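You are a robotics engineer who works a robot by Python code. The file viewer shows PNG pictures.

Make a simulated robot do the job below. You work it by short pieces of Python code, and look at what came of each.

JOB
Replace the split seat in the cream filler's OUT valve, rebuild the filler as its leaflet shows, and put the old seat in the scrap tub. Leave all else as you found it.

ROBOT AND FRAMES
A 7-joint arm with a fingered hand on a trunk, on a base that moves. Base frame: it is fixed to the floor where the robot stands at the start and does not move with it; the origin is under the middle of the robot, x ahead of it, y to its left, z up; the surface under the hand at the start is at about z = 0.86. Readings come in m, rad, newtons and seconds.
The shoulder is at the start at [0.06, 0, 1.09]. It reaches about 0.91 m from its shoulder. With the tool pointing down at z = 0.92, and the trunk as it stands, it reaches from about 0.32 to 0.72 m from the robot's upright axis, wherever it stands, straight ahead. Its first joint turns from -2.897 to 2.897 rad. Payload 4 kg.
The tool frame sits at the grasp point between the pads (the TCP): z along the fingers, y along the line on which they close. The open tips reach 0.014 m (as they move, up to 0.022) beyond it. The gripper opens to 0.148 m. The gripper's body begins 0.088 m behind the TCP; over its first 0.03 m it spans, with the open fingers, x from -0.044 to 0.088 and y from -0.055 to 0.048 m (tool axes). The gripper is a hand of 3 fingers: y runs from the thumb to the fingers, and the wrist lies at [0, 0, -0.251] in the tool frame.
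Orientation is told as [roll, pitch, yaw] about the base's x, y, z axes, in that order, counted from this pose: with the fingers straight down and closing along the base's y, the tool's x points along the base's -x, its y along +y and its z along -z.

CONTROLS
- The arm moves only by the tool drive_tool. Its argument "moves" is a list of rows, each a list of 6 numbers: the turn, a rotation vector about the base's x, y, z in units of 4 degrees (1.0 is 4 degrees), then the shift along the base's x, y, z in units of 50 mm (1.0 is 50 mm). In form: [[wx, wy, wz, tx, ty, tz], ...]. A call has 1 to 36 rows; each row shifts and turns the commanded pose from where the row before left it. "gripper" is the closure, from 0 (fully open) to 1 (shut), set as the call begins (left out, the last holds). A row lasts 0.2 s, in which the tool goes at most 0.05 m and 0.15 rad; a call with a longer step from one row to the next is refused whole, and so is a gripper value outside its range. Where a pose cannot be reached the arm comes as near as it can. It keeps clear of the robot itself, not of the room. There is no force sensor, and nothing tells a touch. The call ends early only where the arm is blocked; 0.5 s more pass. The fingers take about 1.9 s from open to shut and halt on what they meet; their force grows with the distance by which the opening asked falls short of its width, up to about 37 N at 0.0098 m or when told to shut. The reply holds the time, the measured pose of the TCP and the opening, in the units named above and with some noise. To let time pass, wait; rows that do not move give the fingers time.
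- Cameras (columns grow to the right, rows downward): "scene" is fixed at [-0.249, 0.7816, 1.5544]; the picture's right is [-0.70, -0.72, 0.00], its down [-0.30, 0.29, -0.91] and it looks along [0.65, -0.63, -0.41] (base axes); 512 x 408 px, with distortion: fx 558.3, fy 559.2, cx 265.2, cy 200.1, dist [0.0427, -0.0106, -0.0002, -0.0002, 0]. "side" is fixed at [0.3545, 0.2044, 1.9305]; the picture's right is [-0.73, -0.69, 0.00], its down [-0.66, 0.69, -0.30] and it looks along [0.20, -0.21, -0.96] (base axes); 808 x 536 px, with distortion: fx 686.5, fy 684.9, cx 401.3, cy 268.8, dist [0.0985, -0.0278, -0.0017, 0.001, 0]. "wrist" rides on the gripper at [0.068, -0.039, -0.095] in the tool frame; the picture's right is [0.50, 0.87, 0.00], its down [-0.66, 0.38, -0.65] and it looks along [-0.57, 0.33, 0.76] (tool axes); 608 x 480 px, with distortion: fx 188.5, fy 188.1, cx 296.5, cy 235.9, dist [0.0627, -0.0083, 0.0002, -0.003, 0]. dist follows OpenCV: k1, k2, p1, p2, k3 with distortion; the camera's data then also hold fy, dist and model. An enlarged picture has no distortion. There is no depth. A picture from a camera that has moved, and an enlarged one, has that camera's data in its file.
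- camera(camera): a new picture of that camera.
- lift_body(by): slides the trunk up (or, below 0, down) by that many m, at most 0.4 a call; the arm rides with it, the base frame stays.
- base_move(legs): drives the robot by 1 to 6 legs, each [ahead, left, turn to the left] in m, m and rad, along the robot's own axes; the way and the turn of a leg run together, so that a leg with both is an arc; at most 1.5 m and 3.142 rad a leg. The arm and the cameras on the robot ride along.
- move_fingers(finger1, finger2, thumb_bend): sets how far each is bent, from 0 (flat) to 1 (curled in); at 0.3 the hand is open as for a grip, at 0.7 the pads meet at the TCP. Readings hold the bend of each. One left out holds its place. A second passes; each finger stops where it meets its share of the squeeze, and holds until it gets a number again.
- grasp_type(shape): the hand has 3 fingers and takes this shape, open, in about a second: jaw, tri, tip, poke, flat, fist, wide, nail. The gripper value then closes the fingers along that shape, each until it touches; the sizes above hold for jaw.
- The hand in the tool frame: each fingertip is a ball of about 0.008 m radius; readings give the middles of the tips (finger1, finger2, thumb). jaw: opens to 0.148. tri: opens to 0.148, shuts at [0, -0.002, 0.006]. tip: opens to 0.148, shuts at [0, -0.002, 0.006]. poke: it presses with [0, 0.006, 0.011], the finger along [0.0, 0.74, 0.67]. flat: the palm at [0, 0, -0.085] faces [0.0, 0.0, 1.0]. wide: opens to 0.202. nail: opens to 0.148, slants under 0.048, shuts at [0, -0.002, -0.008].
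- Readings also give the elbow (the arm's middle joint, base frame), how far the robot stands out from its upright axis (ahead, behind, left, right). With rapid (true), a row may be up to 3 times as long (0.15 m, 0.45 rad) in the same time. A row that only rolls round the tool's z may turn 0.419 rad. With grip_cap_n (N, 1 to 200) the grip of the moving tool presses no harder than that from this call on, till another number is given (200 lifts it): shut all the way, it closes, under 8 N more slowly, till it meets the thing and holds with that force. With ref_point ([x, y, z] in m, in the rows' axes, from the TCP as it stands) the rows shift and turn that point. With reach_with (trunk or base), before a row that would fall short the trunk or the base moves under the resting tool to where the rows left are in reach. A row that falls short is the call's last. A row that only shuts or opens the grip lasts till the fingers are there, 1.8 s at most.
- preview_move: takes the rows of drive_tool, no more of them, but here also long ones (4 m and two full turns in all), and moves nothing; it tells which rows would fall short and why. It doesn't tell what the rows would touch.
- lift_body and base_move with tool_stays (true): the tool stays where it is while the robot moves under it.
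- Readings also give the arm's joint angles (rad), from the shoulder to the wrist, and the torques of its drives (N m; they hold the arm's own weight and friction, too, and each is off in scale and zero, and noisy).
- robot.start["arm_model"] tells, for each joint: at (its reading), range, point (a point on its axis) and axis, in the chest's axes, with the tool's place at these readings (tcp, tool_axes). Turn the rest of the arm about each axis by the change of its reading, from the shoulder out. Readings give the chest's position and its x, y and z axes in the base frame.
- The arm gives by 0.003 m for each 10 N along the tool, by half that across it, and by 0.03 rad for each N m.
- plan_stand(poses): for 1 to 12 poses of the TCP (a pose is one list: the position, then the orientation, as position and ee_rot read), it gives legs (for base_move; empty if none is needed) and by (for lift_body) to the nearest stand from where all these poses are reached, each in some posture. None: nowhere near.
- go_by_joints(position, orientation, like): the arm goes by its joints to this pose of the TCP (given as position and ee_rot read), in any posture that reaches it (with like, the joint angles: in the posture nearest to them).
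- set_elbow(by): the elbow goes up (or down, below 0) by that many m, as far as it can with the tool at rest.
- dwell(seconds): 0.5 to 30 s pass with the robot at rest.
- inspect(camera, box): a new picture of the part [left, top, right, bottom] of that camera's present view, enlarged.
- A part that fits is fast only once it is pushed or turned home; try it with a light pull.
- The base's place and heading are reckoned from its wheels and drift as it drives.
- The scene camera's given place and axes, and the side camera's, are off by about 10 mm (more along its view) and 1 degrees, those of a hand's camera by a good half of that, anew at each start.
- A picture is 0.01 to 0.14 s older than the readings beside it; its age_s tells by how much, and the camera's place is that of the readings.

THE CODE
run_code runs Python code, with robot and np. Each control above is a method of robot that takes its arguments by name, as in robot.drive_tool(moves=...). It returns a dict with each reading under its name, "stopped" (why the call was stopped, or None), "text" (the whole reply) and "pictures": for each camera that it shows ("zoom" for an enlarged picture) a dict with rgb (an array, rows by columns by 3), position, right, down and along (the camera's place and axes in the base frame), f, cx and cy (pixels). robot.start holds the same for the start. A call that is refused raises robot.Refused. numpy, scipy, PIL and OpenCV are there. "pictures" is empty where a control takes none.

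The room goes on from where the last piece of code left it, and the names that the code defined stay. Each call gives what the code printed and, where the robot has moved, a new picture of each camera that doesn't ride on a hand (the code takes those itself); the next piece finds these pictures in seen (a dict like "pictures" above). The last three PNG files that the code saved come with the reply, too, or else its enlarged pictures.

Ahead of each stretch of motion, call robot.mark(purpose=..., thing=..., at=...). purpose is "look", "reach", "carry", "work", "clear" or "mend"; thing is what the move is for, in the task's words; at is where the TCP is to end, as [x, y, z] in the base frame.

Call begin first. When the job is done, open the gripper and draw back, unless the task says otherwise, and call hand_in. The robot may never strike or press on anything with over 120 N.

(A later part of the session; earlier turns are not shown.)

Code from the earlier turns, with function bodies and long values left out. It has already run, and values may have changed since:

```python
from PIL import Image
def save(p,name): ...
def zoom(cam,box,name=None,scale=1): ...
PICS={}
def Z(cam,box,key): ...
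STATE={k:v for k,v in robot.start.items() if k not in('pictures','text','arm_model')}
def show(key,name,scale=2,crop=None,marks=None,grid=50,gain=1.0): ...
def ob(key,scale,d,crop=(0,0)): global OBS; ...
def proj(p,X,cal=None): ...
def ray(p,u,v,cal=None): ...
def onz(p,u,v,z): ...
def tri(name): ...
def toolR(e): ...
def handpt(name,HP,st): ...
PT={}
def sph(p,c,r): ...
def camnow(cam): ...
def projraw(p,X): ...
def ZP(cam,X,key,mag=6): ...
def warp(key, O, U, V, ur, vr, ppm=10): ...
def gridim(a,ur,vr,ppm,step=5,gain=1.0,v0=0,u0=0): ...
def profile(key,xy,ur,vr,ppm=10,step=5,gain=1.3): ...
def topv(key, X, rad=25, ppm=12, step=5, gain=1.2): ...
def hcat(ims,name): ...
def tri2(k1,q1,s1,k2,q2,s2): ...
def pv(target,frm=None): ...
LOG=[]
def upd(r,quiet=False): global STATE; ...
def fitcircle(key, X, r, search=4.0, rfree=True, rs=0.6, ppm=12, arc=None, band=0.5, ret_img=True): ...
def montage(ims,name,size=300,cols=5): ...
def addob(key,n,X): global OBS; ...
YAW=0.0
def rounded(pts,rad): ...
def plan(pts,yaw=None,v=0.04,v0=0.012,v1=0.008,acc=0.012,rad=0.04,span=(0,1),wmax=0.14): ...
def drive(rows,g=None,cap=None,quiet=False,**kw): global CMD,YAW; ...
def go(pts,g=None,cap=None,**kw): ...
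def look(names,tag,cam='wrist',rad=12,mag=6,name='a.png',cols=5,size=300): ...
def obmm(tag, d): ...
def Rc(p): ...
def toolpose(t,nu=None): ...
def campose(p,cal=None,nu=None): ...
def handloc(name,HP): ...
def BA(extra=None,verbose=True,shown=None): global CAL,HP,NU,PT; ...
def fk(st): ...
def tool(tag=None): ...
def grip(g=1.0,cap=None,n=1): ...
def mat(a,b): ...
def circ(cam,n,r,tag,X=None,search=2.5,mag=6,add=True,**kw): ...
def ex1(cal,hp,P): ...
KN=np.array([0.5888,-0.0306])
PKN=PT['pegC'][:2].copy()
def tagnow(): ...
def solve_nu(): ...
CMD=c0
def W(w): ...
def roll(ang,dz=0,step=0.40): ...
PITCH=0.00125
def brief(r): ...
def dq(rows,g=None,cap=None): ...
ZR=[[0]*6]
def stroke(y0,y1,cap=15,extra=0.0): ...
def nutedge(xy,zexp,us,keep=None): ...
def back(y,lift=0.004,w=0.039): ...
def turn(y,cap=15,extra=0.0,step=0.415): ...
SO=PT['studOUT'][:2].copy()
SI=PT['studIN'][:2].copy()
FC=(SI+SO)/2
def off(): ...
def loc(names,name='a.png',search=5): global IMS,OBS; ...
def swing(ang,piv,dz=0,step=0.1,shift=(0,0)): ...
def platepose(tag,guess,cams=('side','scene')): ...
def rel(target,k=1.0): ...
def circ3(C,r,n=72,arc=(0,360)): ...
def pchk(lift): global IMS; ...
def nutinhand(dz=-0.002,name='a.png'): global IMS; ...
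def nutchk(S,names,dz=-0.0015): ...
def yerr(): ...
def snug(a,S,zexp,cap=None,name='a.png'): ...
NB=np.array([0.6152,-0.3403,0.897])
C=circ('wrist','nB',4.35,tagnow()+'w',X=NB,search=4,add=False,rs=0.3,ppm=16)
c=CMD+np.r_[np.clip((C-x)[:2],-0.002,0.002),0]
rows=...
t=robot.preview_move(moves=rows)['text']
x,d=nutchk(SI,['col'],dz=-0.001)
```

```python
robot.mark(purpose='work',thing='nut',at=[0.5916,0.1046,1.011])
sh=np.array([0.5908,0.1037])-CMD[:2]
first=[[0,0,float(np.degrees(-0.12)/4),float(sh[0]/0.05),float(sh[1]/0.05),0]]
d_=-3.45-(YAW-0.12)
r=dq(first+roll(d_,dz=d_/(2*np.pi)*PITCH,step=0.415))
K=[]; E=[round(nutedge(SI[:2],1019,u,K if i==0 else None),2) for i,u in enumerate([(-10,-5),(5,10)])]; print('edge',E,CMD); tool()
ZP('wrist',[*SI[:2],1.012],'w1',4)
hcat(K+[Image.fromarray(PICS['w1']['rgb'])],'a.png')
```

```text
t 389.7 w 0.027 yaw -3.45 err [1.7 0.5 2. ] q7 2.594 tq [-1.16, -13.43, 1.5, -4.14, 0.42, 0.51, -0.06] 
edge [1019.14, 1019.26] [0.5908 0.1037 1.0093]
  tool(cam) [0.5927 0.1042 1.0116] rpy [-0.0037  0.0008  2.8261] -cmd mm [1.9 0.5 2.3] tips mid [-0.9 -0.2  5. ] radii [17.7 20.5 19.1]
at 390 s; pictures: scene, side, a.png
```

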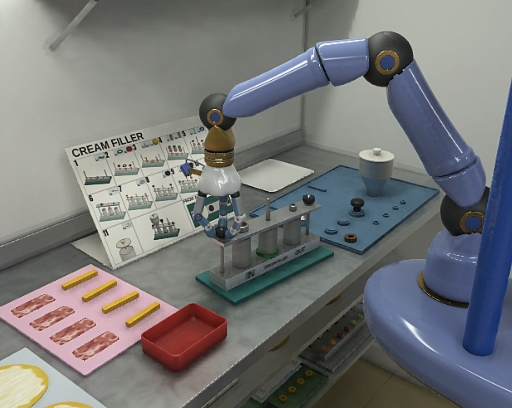

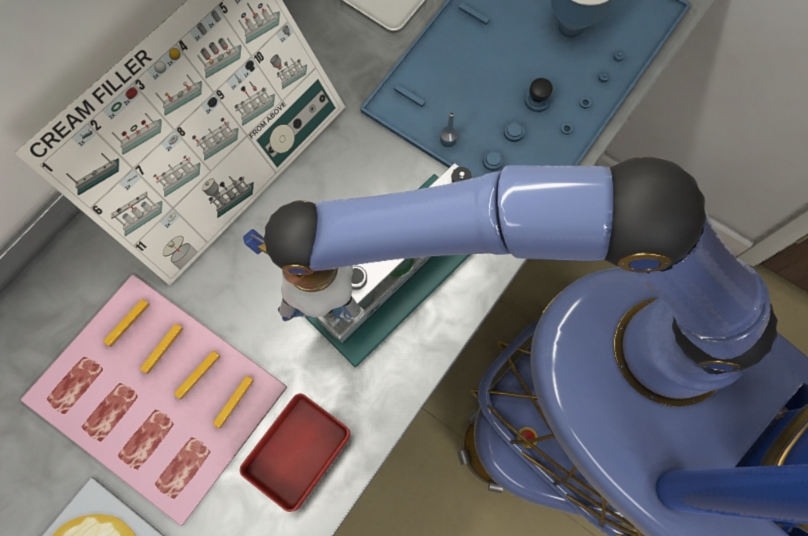

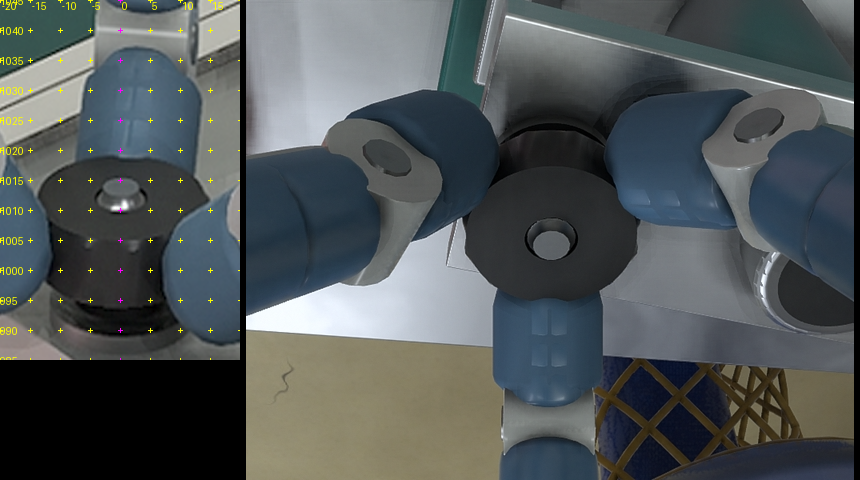

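```python
def back2(y,up,dn,w=0.039):
    d=y-YAW; s=np.sign(d)*0.1
    U=[[0,0,float(np.degrees(s)/4),0,0,up/0.05]]; D=[[0,0,float(np.degrees(s)/4),0,0,-dn/0.05]]
    return dq(ZR+U+roll(d-2*s,step=0.415)+D,g=W(w))
K=[]; E=1019.2
for i,(up,dn) in enumerate([(0.005,0.0028),(0.004,0.004),(0.005,0.005)]):
    back2(2.6,up,dn)
    turn(-3.45,cap=15)
    e=[nutedge(SI[:2],round(E-1.2),u,K if j==0 else None) for j,u in enumerate([(-10,-5),(5,10)])]
    print('edge',np.round(e,2),'yerr',yerr(),'tips',np.round(np.hypot(*np.array(STATE['fingertips'])[:,:2].T)*1000,1),CMD)
    if not(0.8<E-np.mean(e)<1.5): print('odd step'); break
    E=np.mean(e)
IMS=[]; P=platepose(tagnow()+'pp',{n:PT[n] for n in('col','spig')})
ZP('wrist',[*SI[:2],1.012],'w1',4)
hcat(K+[Image.fromarray(PICS['w1']['rgb'])],'a.png')
```

```text
t 394.8 w 0.0402 yaw 2.6 err [-0.2 -0.8  2.8] q7 -2.878 tq [0.68, -14.78, 6.02, -2.95, -0.04, -0.16, -0.04] 
   t 399.4 w 0.0237 yaw -3.45 err [-0.4  0.4  2.5] q7 2.58 tq [-0.41, -14.79, 0.72, -5.48, 0.0, -0.22, -0.07] 
edge [1017.94 1018.06] yerr -0.005 tips [18.7 19.  19.1] [0.5908 0.1037 1.0103]
   t 405.6 w 0.0396 yaw 2.6 err [-0.8  0.9  3. ] q7 -2.885 tq [-0.33, -13.93, 5.81, -3.4, -0.16, -0.02, -0.03] 
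   t 410.3 w 0.0251 yaw -3.45 err [-0.2  0.4  1.7] q7 2.58 tq [0.06, -14.75, 0.61, -5.55, -0.16, -0.23, -0.08] 
edge [1016.76 1016.87] yerr -0.002 tips [18.5 19.9 18.9] [0.5908 0.1037 1.0091]
   t 415.4 w 0.0402 yaw 2.6 err [0.  0.8 0.2] q7 -2.883 tq [-0.25, -14.37, 6.08, -3.53, -0.13, -0.09, -0.06] 
   t 419.9 w 0.0264 yaw -3.45 err [-0.6  2.   0.6] q7 2.58 tq [1.03, -16.43, -0.9, -6.93, -0.57, -0.47, -0.01] 
edge [1015.59 1015.73] yerr -0.004 tips [19.7 18.7 18.5] [0.5908 0.1037 1.0079]
   col [0.5911 0.0492 1.0038] vs home mm [ 0.4 -0.2  0.3] miss 0.07
at 420 s; pictures: scene, side, a.png
```

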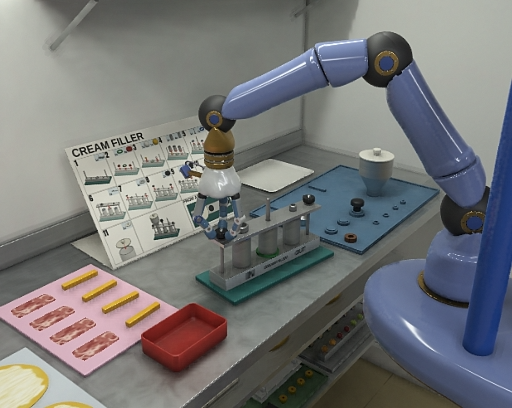

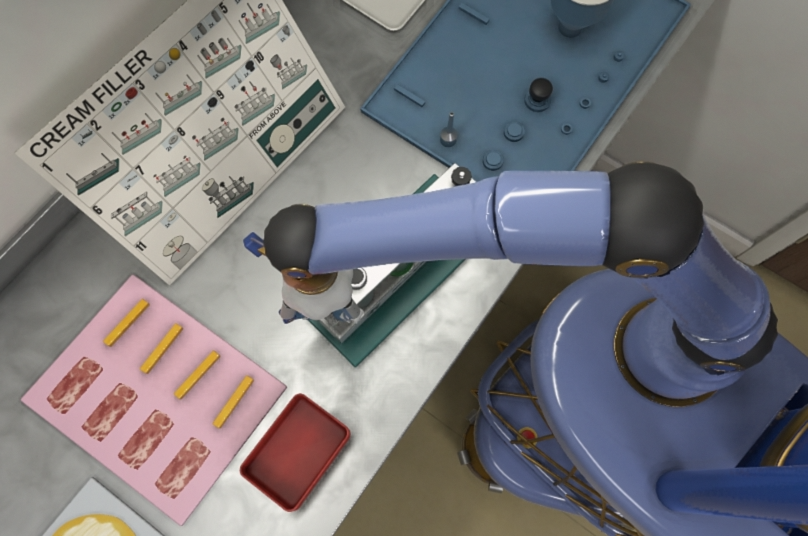

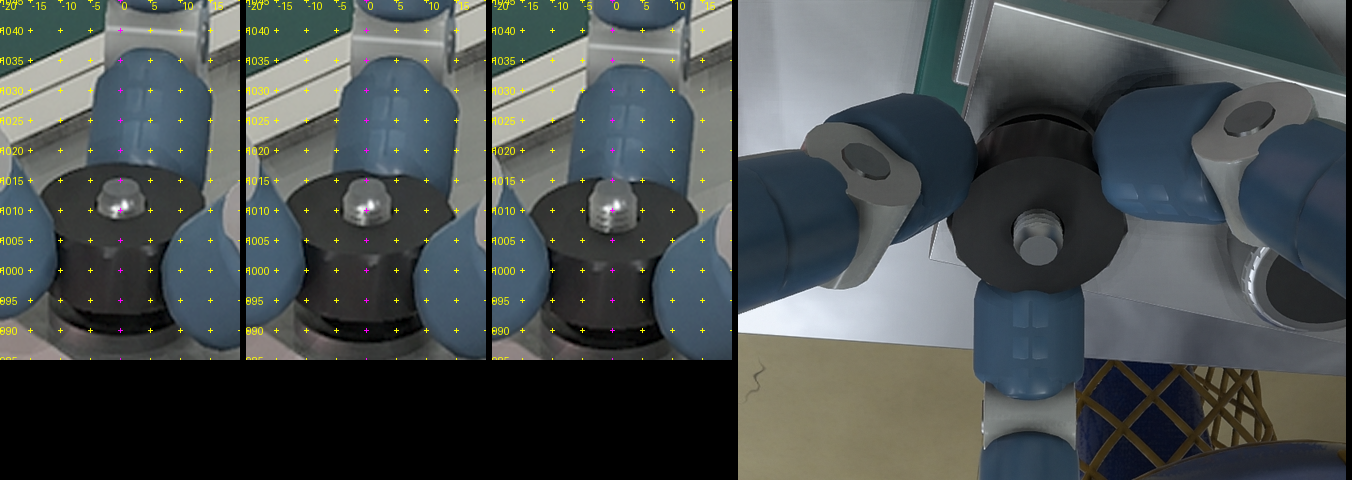

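```python
back2(2.6,0.005,0.0048)
turn(0.0,cap=15)
print('yerr',yerr())
K=[]; print('edge',[round(nutedge(SI[:2],1015,u,K if i==0 else None),2) for i,u in enumerate([(-10,-5),(5,10)])])
print('OUT edge',[round(nutedge(SO[:2],1014,u,K if i==0 else None),2) for i,u in enumerate([(-10,-5),(5,10)])])
IMS=[]; P=platepose(tagnow()+'pp',{n:PT[n] for n in('col','spig')})
ZP('wrist',[*SI[:2],1.012],'w1',4)
hcat(K+[Image.fromarray(PICS['w1']['rgb'])],'a.png')
```

```text
t 424.9 w 0.0402 yaw 2.6 err [-0.6  0.8  1.7] q7 -2.885 tq [0.4, -14.76, 6.34, -2.7, -0.07, -0.13, -0.07] 
   t 428.0 w 0.0267 yaw 0.0 err [0.6 0.6 1.1] q7 -0.567 tq [0.4, -13.68, 3.68, -4.5, 0.25, 0.53, 0.14] 
yerr 0.009
edge [1015.13, 1015.22]
OUT edge [1014.17, 1014.23]
   col [0.5911 0.0492 1.0035] vs home mm [ 0.5 -0.2 -0. ] miss 0.01
   spig [ 0.5957 -0.1185  0.9983] vs home mm [ 7.6 -7.9 -5.3] miss 0.73
   centre-FC mm [ 4.04 -4.27] lift -2.6 yaw 0.0438 tilt -0.0326
at 428 s; pictures: scene, side, a.png
```

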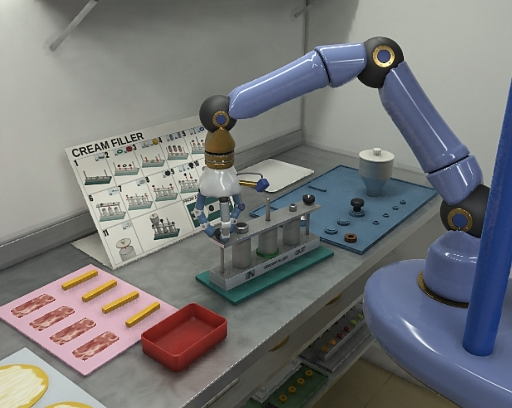

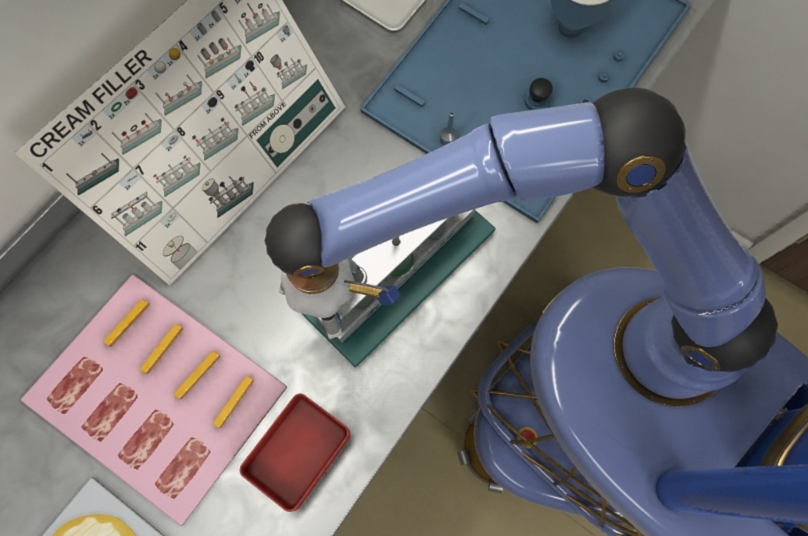

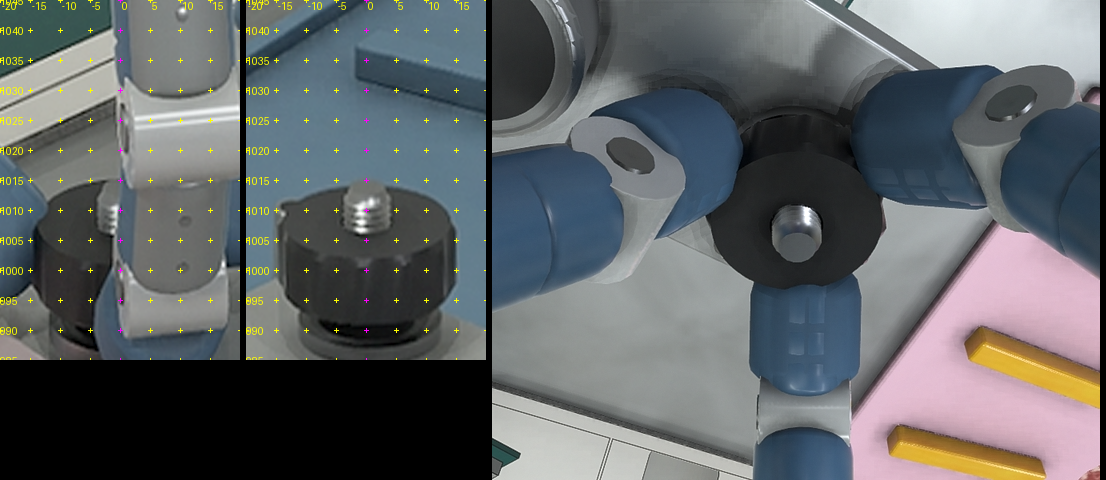

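```python
snug(-0.6,SI,1015)
print('OUT edge',[round(nutedge(SO[:2],1014,u),2) for i,u in enumerate([(-10,-5),(5,10)])])
```

```text
t 429.3 w 0.0271 yaw -0.6 err [1.1 1.2 1.1] q7 -0.044 tq [0.81, -13.96, 2.56, -3.91, 0.33, 0.56, 0.38] 
yerr 0.014 tips [[17.2, 7.8, 4.5], [-14.3, 13.0, 5.5], [0.4, -20.1, 4.8]]
edge [1015.04, 1015.18]
   col [0.5911 0.0491 1.0034] vs home mm [ 0.4 -0.4 -0.1] miss 0.07
OUT edge [1014.15, 1014.23]
at 429 s; pictures: scene, side, a.png
```

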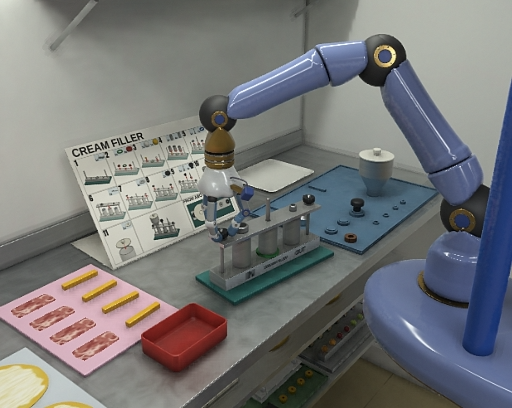

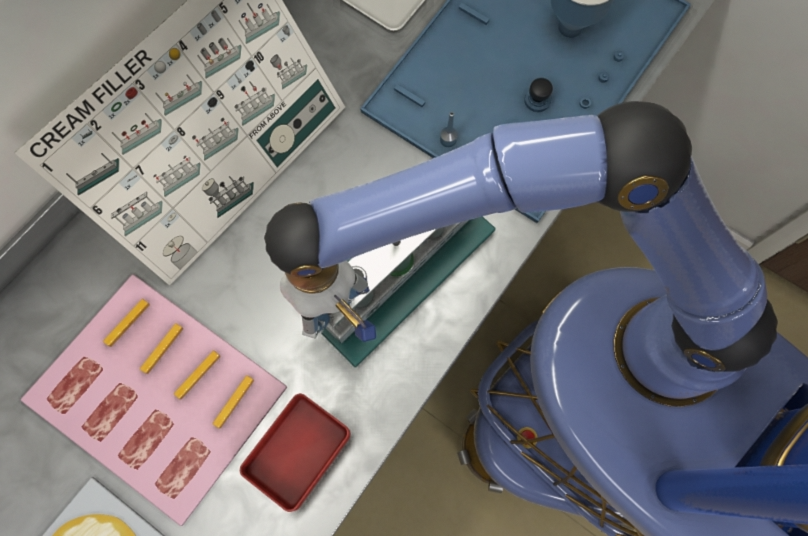

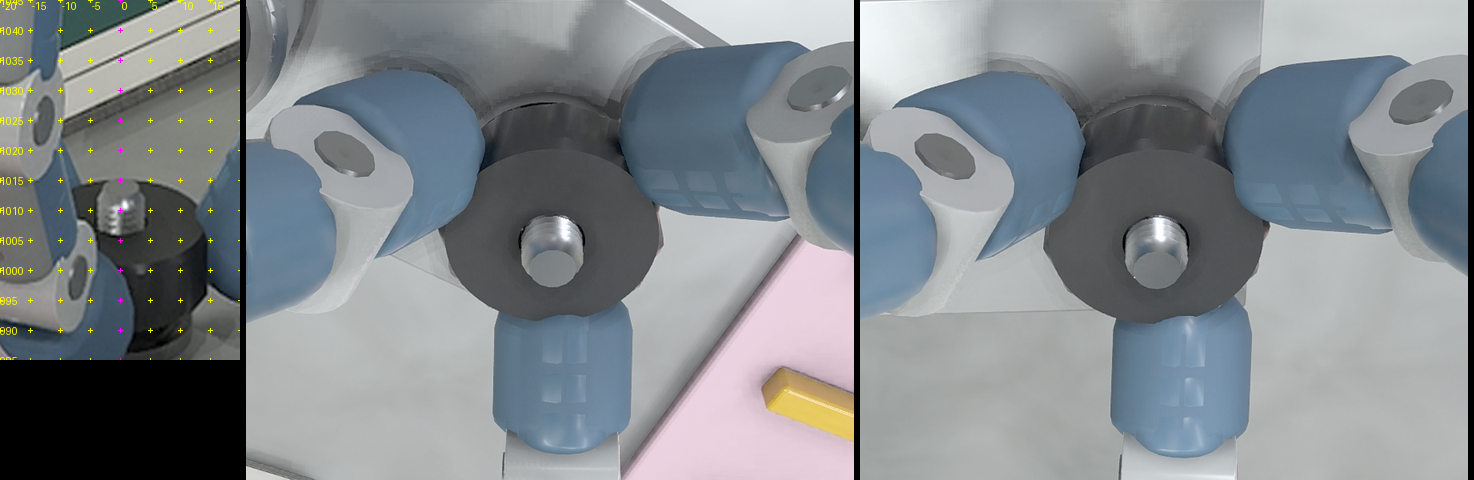

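```python
robot.mark(purpose='clear',thing='nut',at=[0.5916,0.1046,1.06])
r=drive(ZR+ZR+plan([CMD+[0,0,0.03]],v=0.02,v0=0.005,v1=0.02),g=W(0.040))
robot.mark(purpose='reach',thing='piston knob',at=[0.623,-0.4153,0.909])
print(PKN,KN)
rows=plan([[CMD[0],CMD[1],1.075],[0.61,-0.2,1.075],[0.622,-0.4155,1.03],[0.622,-0.4155,0.945]],yaw=0.0,v=0.045,v0=0.015,v1=0.006,rad=0.04)
r=drive(rows,g=W(0.058))
x=loc(['pegA','pegB','cupA','cupB'],name='c.png')
XK=np.array([0.623,-0.4153,0.905])
ZP('scene',XK,'s1',6); ZP('wrist',XK,'w1',3); ZP('side',XK,'d1',6)
hcat([profile('s1',XK[:2],(-30,30),(865,935),8),profile('w1',XK[:2],(-30,30),(865,935),8),profile('d1',XK[:2],(-30,30),(850,950),5.6)],'a.png')
for s in LOG:
    if 20<s['time_s']<50: print(s['time_s'],s['position'],round(s['yaw'],2) if 'yaw' in s else None,s['gripper_width'],s.get('cmd'))
```

```text
t 431.6 pos [0.5909, 0.1046, 1.0386] rot [0.004, 0.002, -0.597] w 0.0405 stopped None
  tips [[0.0239, 0.0127, 0.0046], [-0.0237, 0.0126, 0.0059], [-0.0002, -0.0285, 0.0054]] bend [0.6, 0.59, 0.59]
  q [-0.188, 0.534, 0.686, 1.503, -0.347, 1.227, -0.052] tq [-0.43, -13.74, 2.36, -5.27, -0.1, 0.02, -0.1] chest [0.1401, -0.2007, 1.0897]
  cmd [0.5908 0.1037 1.0376] -0.6 err mm [0.1 0.9 1. ]
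[ 0.623  -0.4153] [ 0.5888 -0.0306]
t 435.4 pos [0.6215, -0.4145, 0.946] rot [0.007, 0.0, 0.001] w 0.0569 stopped None
  tips [[0.0309, 0.017, 0.0055], [-0.0316, 0.0182, 0.006], [0.0008, -0.0362, 0.0063]] bend [0.54, 0.54, 0.55]
  q [0.866, 0.56, 0.527, 1.726, -0.328, 0.948, -1.785] tq [-0.47, -14.07, 2.12, -4.55, -0.15, -0.1, -0.03] chest [0.1401, -0.2008, 1.0896]
  cmd [ 0.622  -0.4155  0.945 ] 0.0 err mm [-0.5  1.   1. ]
   pegA d mm [-4.1   5.12] r 12.46 inl 0.32
   pegB d mm [-0.09 -0.48] r 12.18 inl 0.36
   cupA d mm [-0.5  -0.32] r 6.01 inl 0.93
   cupB d mm [-0.68 -0.1 ] r 6.0 inl 1.0
  TRUE [ 0.6238 -0.4149  0.9473] rpy [0.0046 0.0013 0.0036] -cmd mm [1.83 0.64 2.32] nu [ 0.  -0.   0.4  0.6  0.2  0.4] res [ 0.4 -0.2 -0.4  0.3]
23.3 [0.5888, -0.0289, 1.0985] 0.0 0.0624 [ 0.5894 -0.0302  1.1   ]
24.4 [0.589, -0.0308, 1.0591] 0.0 0.0567 [ 0.5888 -0.0306  1.06  ]
26.3 [0.5889, -0.0307, 1.059] 0.0 0.0323 [ 0.5888 -0.0306  1.06  ]
27.7 [0.5874, -0.0312, 1.09] 0.0 0.0323 [ 0.5888 -0.0306  1.09  ]
29.0 [0.5881, -0.031, 1.1085] 0.0 0.0322 [ 0.5888 -0.0306  1.11  ]
32.7 [0.6228, -0.4161, 0.9106] 0.0 0.0327 [ 0.623  -0.4153  0.9085]
34.0 [0.6223, -0.415, 0.9101] 0.0 0.0568 [ 0.623  -0.4153  0.9085]
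35.1 [0.6215, -0.4168, 0.9499] 0.0 0.0568 [ 0.623  -0.4153  0.95  ]
38.3 [0.5886, -0.1103, 1.0503] 0.0 0.0499 [ 0.588  -0.1098  1.05  ]
40.7 [0.586, -0.1097, 1.0058] 0.79 0.0492 [ 0.5874 -0.11    1.005 ]
42.9 [0.5866, -0.1101, 1.0048] 0.79 0.0249 [ 0.5874 -0.11    1.005 ]
44.5 [0.5867, -0.1107, 1.0361] 0.79 0.0249 [ 0.5874 -0.11    1.035 ]
47.3 [0.6826, -0.2532, 0.8844] 0.79 0.0248 [ 0.6833 -0.2543  0.8845]
48.5 [0.6827, -0.2532, 0.8849] 0.79 0.0422 [ 0.6833 -0.2543  0.8845]
at 435 s; pictures: scene, side, c.png, a.png
```

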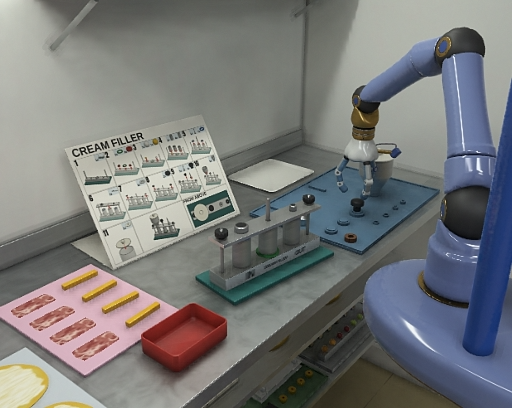

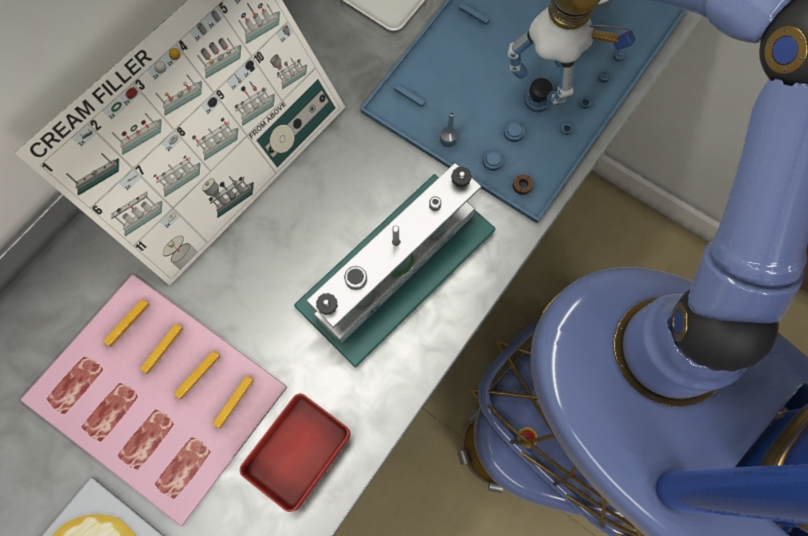

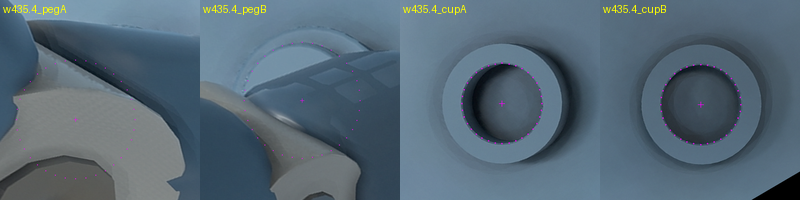

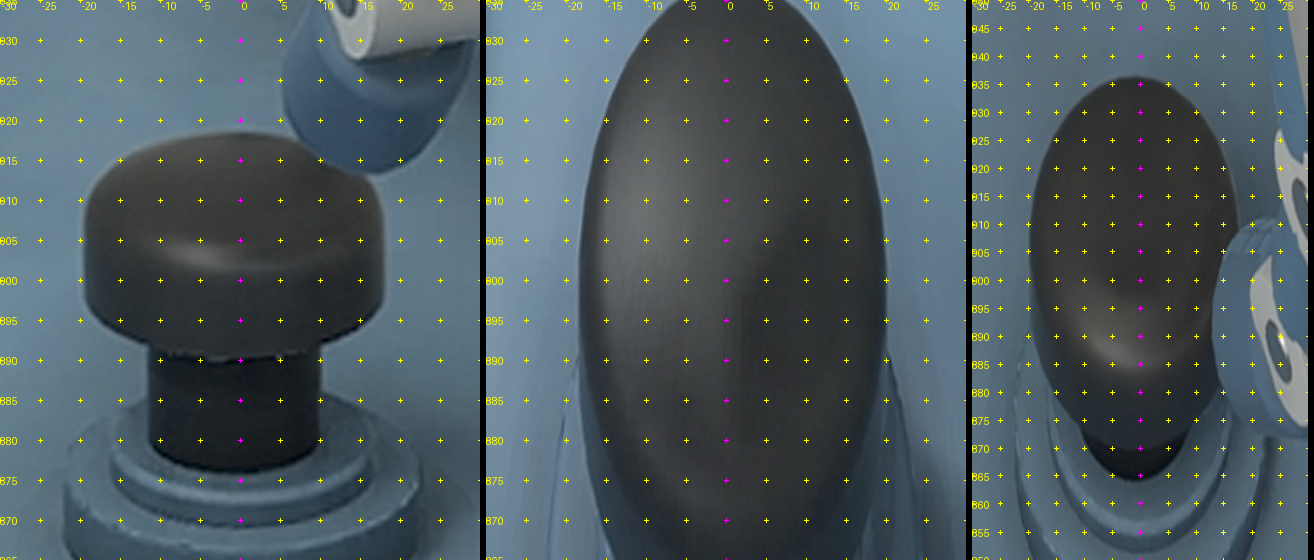

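```python
c=CMD+[0.0003,-0.0007,0]; c[2]=0.9078
r=go([[c[0],c[1],0.935],c],v=0.014,v0=0.006,v1=0.003,acc=0.004,rad=0.003)
r=grip(1.0,25,n=3)
x0=loc(['cupA','cupB'],name=None); tool()
print('knob - tool mm',np.round((np.array([0.6241,-0.4156,0.8797])-x0)*1000,1))
robot.mark(purpose='carry',thing='piston knob',at=[0.5893,-0.0303,1.06])
r=go([[CMD[0],CMD[1],1.0],[0.61,-0.25,1.105],[0.588,-0.031,1.105],[0.588,-0.031,1.079]],v=0.04,v0=0.008,v1=0.004,rad=0.03)
x=loc(['spig','col','studIN','studOUT'],name='c.png')
XK=np.array([*FC,1.055])
ZP('scene',XK,'s1',6); ZP('wrist',XK,'w1',3); ZP('side',XK,'d1',6)
hcat([profile('s1',XK[:2],(-25,25),(1010,1095),9),profile('w1',XK[:2],(-25,25),(1000,1085),9),profile('d1',XK[:2],(-25,25),(1000,1085),9)],'a.png')
```

```text
t 436.8 pos [0.6232, -0.4161, 0.9088] rot [0.007, 0.0, 0.001] w 0.0569 stopped None
  tips [[0.0309, 0.017, 0.0055], [-0.0316, 0.0182, 0.006], [0.0008, -0.0362, 0.0063]] bend [0.54, 0.54, 0.55]
  q [0.843, 0.623, 0.496, 1.752, -0.367, 0.862, -1.758] tq [-0.02, -15.34, 2.24, -3.94, -0.08, -0.11, -0.08] chest [0.1403, -0.2009, 1.0896]
  cmd [ 0.6223 -0.4162  0.9078] 0.0 err mm [0.9 0.1 1. ]
t 438.7 pos [0.6232, -0.4163, 0.909] rot [0.005, 0.0, 0.003] w 0.0323 stopped None
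  tips [[0.0203, 0.0124, 0.0048], [-0.0199, 0.011, 0.0052], [-0.0003, -0.0231, 0.0051]] bend [0.62, 0.62, 0.61]
  q [0.843, 0.621, 0.496, 1.752, -0.367, 0.862, -1.758] tq [0.21, -14.64, 2.8, -4.18, -0.05, 0.0, -0.05] chest [0.1402, -0.2009, 1.0896]
  cmd [ 0.6223 -0.4162  0.9078] 0.0 err mm [ 0.9 -0.1  1.2]
   cupA d mm [-1.24  0.39] r 6.01 inl 0.96
   cupB d mm [-1.36  0.74] r 5.98 inl 1.0
  TRUE [ 0.6247 -0.4155  0.9098] rpy [0.0047 0.0014 0.0041] -cmd mm [2.43 0.69 1.98] nu [-0.   0.   0.3  1.3 -0.6  0.6] res [ 0.2  0.  -0.4  0.1]
  tool(cam) [ 0.6247 -0.4155  0.9098] rpy [0.0047 0.0014 0.0041] -cmd mm [2.4 0.7 2. ] tips mid [0.  0.1 5. ] radii [23.8 22.7 23.1]
knob - tool mm [ -0.6  -0.1 -30.1]
t 442.5 pos [0.5875, -0.0324, 1.0797] rot [-0.002, -0.001, 0.0] w 0.0323 stopped None
  tips [[0.0203, 0.0124, 0.0048], [-0.0199, 0.011, 0.0052], [-0.0003, -0.0231, 0.0051]] bend [0.62, 0.63, 0.61]
  q [0.293, 0.298, 0.864, 1.721, -0.241, 1.232, -0.944] tq [0.53, -10.06, 2.12, -5.23, 0.01, -0.13, -0.11] chest [0.1402, -0.2007, 1.0895]
  cmd [ 0.588 -0.031  1.079] 0.0 err mm [-0.5 -1.4  0.7]
   spig d mm [0.14 1.08] r 4.94 inl 1.0
   col d mm [ 4.71 -0.57] r 11.72 inl 0.44
   studIN d mm [ 0.85 -4.4 ] r 2.61 inl 0.5
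   studOUT d mm [0.6  1.31] r 2.97 inl 1.0
  TRUE [ 0.5888 -0.0311  1.0812] rpy [-0.0004 -0.0003  0.0001] -cmd mm [ 0.84 -0.07  2.24] nu [-0.1 -0.1 -1.  -0.5 -0.9  0.7] res [-0.3  1.2  0.2 -1.2]
at 443 s; pictures: scene, side, c.png, a.png
```

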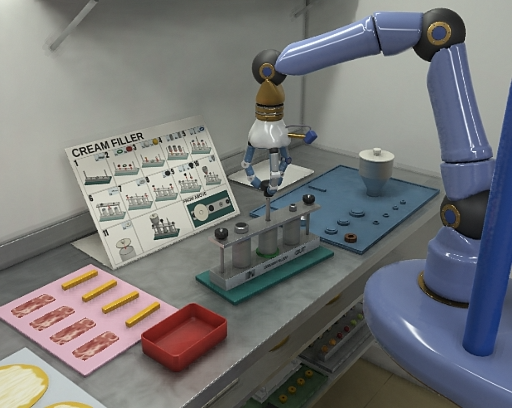

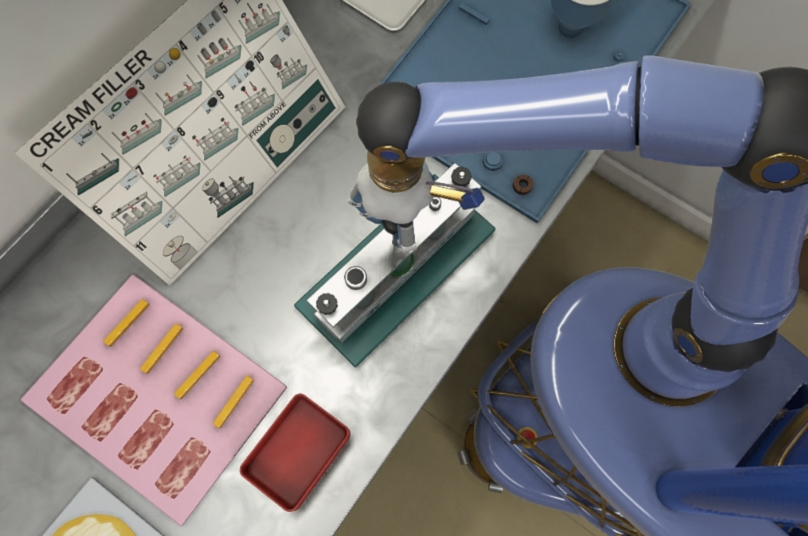

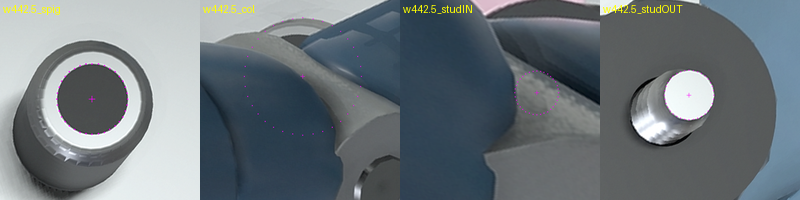

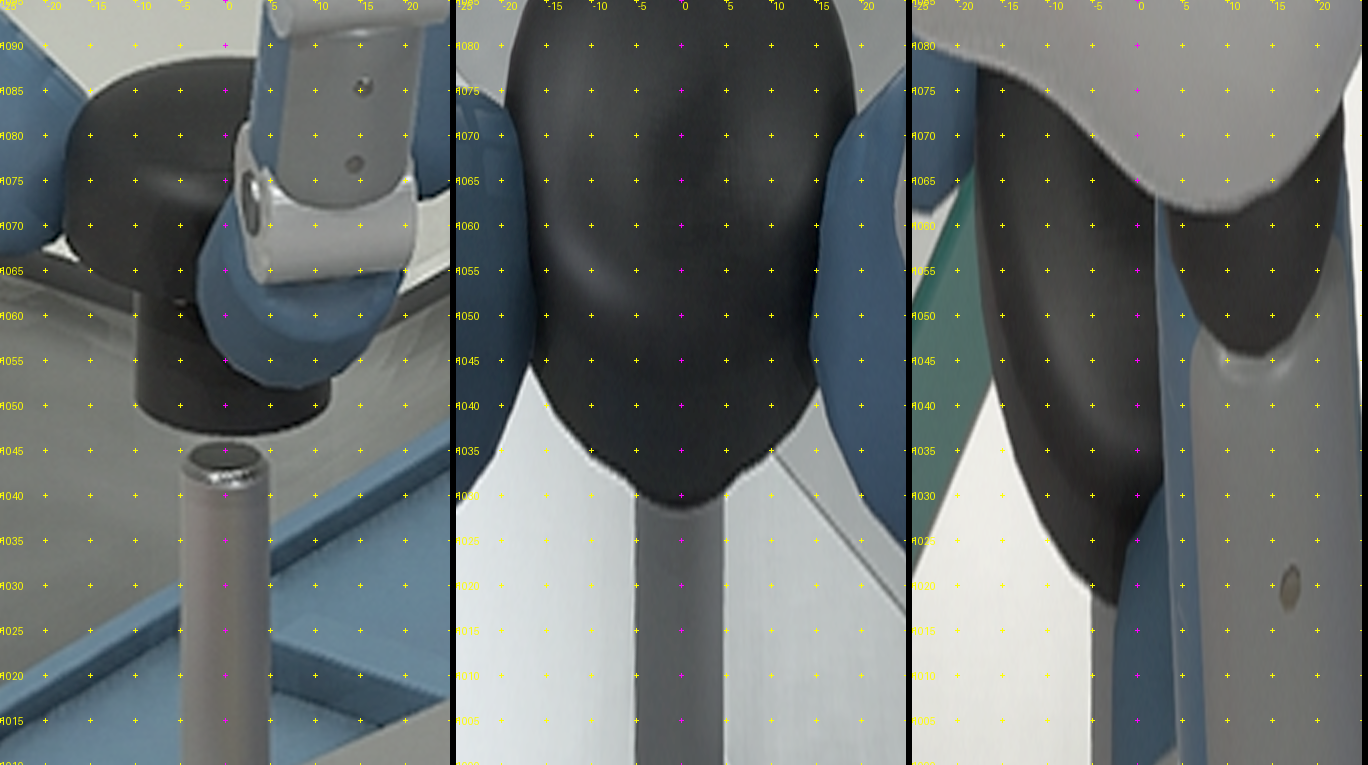

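```python
r=go([CMD+[0.0007,0.0005,-0.003],CMD+[0.0007,0.0005,-0.012]],v=0.003,v0=0.002,v1=0.002,acc=0.001,rad=0.001)
def kview():
    ZP('scene',XK,'s1',6); ZP('wrist',XK,'w1',3)
    hcat([profile('s1',XK[:2],(-25,25),(1010,1095),9),profile('w1',XK[:2],(-25,25),(1000,1085),9)],'a.png')
x=loc(['spig','studOUT'],name=None); kview()
```

```text
t 443.8 pos [0.5886, -0.0302, 1.0685] rot [0.0, -0.001, 0.0] w 0.0323 stopped None
  tips [[0.0203, 0.0124, 0.0048], [-0.0199, 0.011, 0.0052], [-0.0003, -0.0231, 0.0051]] bend [0.62, 0.63, 0.61]
  q [0.284, 0.314, 0.857, 1.74, -0.255, 1.203, -0.934] tq [-0.25, -10.09, 1.89, -5.06, -0.08, -0.13, -0.05] chest [0.1402, -0.2007, 1.0895]
  cmd [ 0.5887 -0.0305  1.067 ] 0.0 err mm [-0.1  0.3  1.5]
   spig d mm [-1.15  0.76] r 4.92 inl 1.0
   studOUT d mm [-0.62  1.16] r 2.96 inl 1.0
  TRUE [ 0.5905 -0.0304  1.0693] rpy [-0.0011  0.0012  0.0006] -cmd mm [1.79 0.13 2.33] nu [-0.  -0.2 -0.8  0.5 -0.5  1.2] res [-0.4  1.7  0.3 -1.3]
at 444 s; pictures: scene, side, a.png
```

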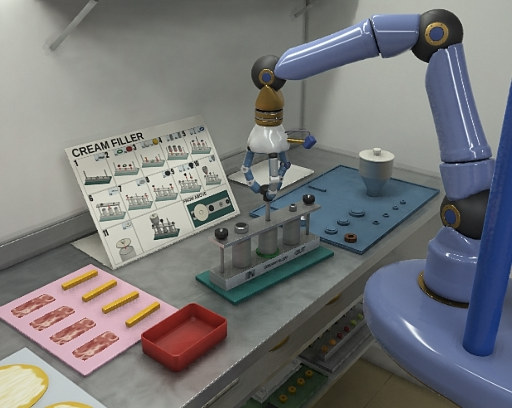

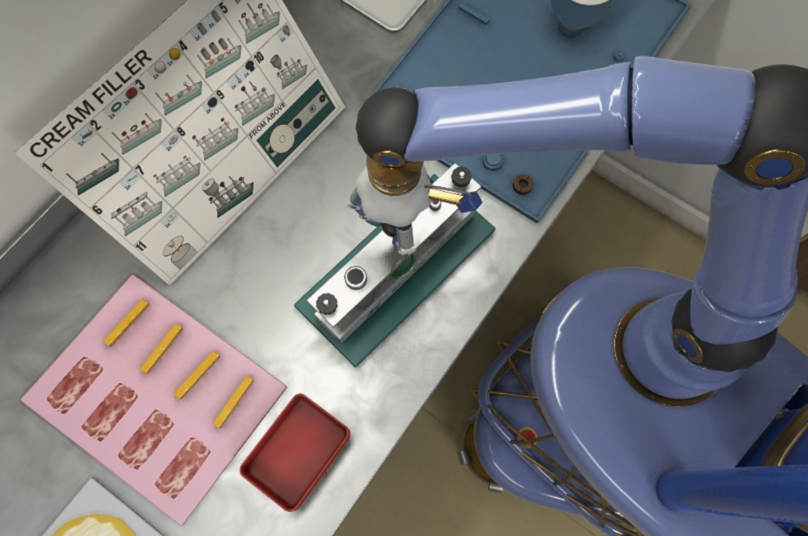

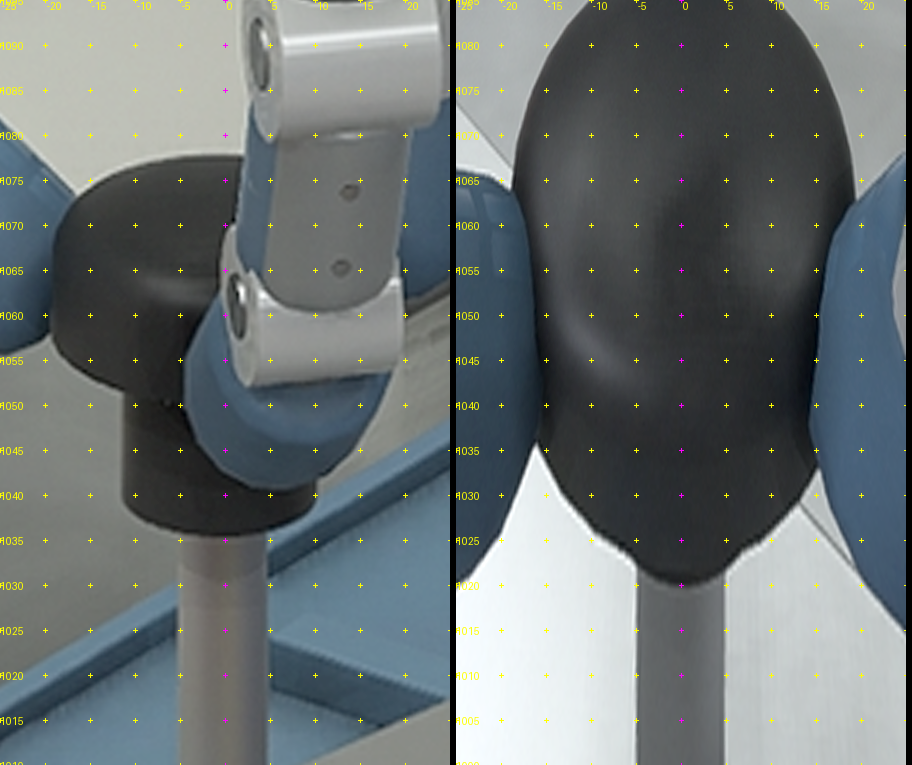

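```python
robot.mark(purpose='work',thing='piston knob',at=[0.5893,-0.0303,1.06])
r=go([CMD+[-0.0004,-0.0001,-0.015]],v=0.003,v0=0.002,v1=0.0015,acc=0.001)
x=loc(['spig','studOUT'],name=None); kview()
print([k for k in PICS if PICS[k].get('cam')=='scene'][:40])
```

```text
t 445.7 pos [0.5887, -0.0306, 1.0578] rot [0.0, -0.005, 0.001] w 0.0328 stopped None
  tips [[0.0203, 0.0124, 0.0048], [-0.0184, 0.0117, 0.0041], [0.0001, -0.0213, 0.0042]] bend [0.62, 0.63, 0.61]
  q [0.281, 0.319, 0.852, 1.765, -0.262, 1.169, -0.927] tq [-0.06, -5.2, 0.52, -1.13, -0.26, 0.16, -0.07] chest [0.14, -0.2017, 1.0899]
  cmd [ 0.5883 -0.0306  1.052 ] 0.0 err mm [ 0.4 -0.   5.8]
   spig d mm [-1.08  0.89] r 4.95 inl 1.0
   studOUT d mm [-0.46  0.98] r 2.97 inl 1.0
  TRUE [ 0.5889 -0.0301  1.0595] rpy [ 0.0005 -0.003   0.0025] -cmd mm [0.61 0.46 7.48] nu [ 0.2 -0.3 -0.9  0.6 -0.7  0.6] res [-0.7  1.7  0.5 -1.4]
['sc0', 'sc1', 'sc2', 'sc3', 't1', 't5', 'sc4', 'sc5seat', 'sc5pegA', 'sc5pegB', 'sc5pegC', 'sc5cupA', 'sc5cupB', 'sc5pinA', 'sc5pinB', 'sc5lidtop', 'sc5hand', 'sc6', 'sc6w', 't6', 't7', 'sc7col', 'sc8spig', 'ne', 'p1scenecol', 'p1scenespig', 'p2scenecol', 'p2scenespig', 'p3scenecol', 'p3scenespig', 'p4scenecol', 'p4scenespig', 'p5scenecol', 'p5scenespig', 'sc10nip', 'b2s', 'w283.1_sbdm', 'w295.3_ppscenecol', 'w295.3_ppscenespig', 'w301.9_ppscenecol']
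at 446 s; pictures: scene, side, a.png
```

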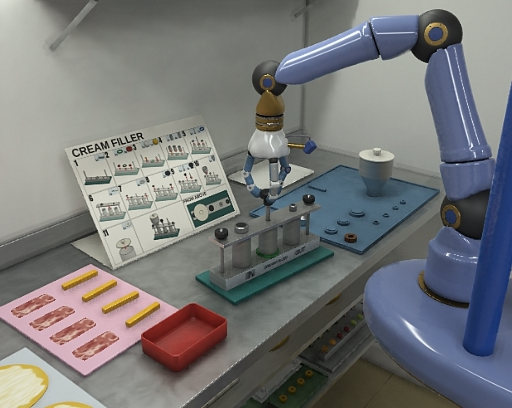

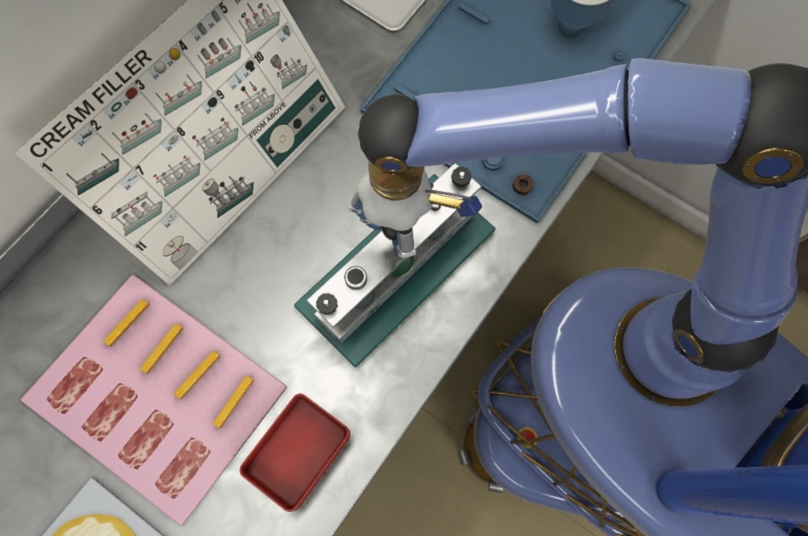

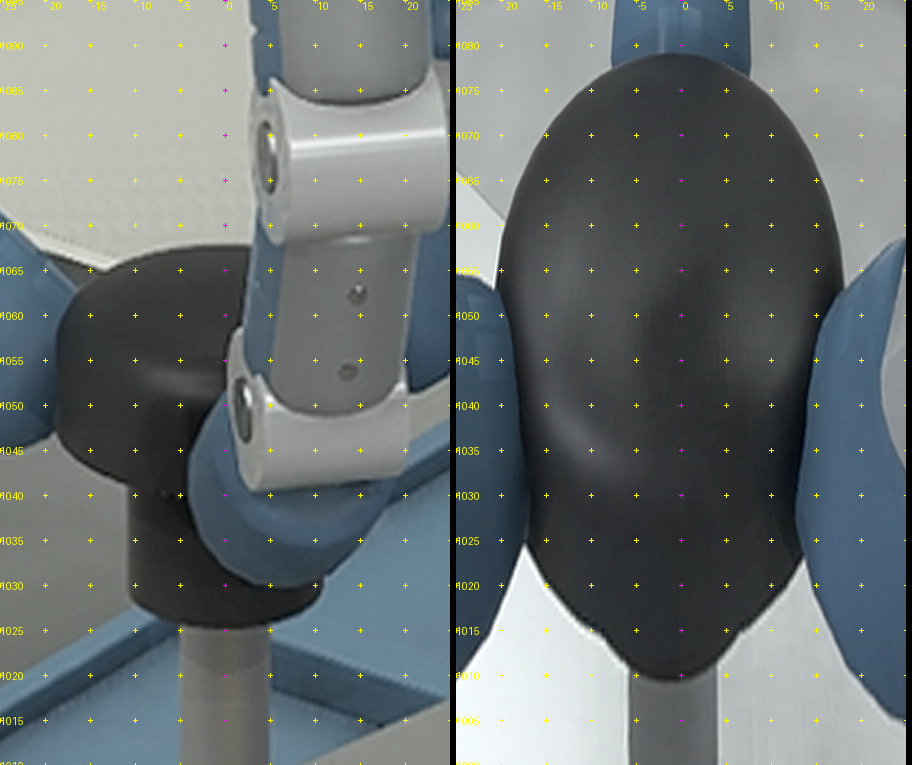

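```python
ims=[]
for k in ('sc0','sc1','sc2','sc3','t1','t5'):
    try:
        u,v=proj(k,XK); H,Wd=PICS[k]['rgb'].shape[:2]
        if 0<u<Wd and 0<v<H: ims.append(profile(k,XK[:2],(-25,25),(1010,1075),6)); print(k,PICS[k]['state'].get('time_s'))
    except Exception as e: print(k,e)
if ims: hcat(ims,'b.png')
r=go([CMD+[0,0,0.0245]],v=0.006,v0=0.003,v1=0.003,acc=0.002)
x=loc(['spig','studOUT'],name=None); kview()
```

```text
sc0 0.0
t 447.4 pos [0.587, -0.031, 1.0785] rot [0.0, -0.001, 0.002] w 0.0329 stopped None
  tips [[0.0203, 0.0124, 0.0048], [-0.0184, 0.0117, 0.0041], [0.0001, -0.0213, 0.0042]] bend [0.62, 0.63, 0.61]
  q [0.284, 0.302, 0.855, 1.723, -0.243, 1.227, -0.942] tq [-0.42, -9.56, 1.96, -5.63, -0.15, -0.07, 0.0] chest [0.1415, -0.2006, 1.0884]
  cmd [ 0.5883 -0.0306  1.0765] 0.0 err mm [-1.3 -0.4  2. ]
   spig d mm [-0.35 -0.51] r 4.95 inl 1.0
   studOUT d mm [ 0.24 -0.42] r 2.97 inl 1.0
  TRUE [ 0.5897 -0.0301  1.0783] rpy [-0.0011 -0.0003  0.0018] -cmd mm [1.4  0.51 1.84] nu [ 0.3 -0.2 -1.   0.   0.6  0.4] res [-0.3  1.7  0.4 -1.4]
at 447 s; pictures: scene, side, b.png, a.png
```

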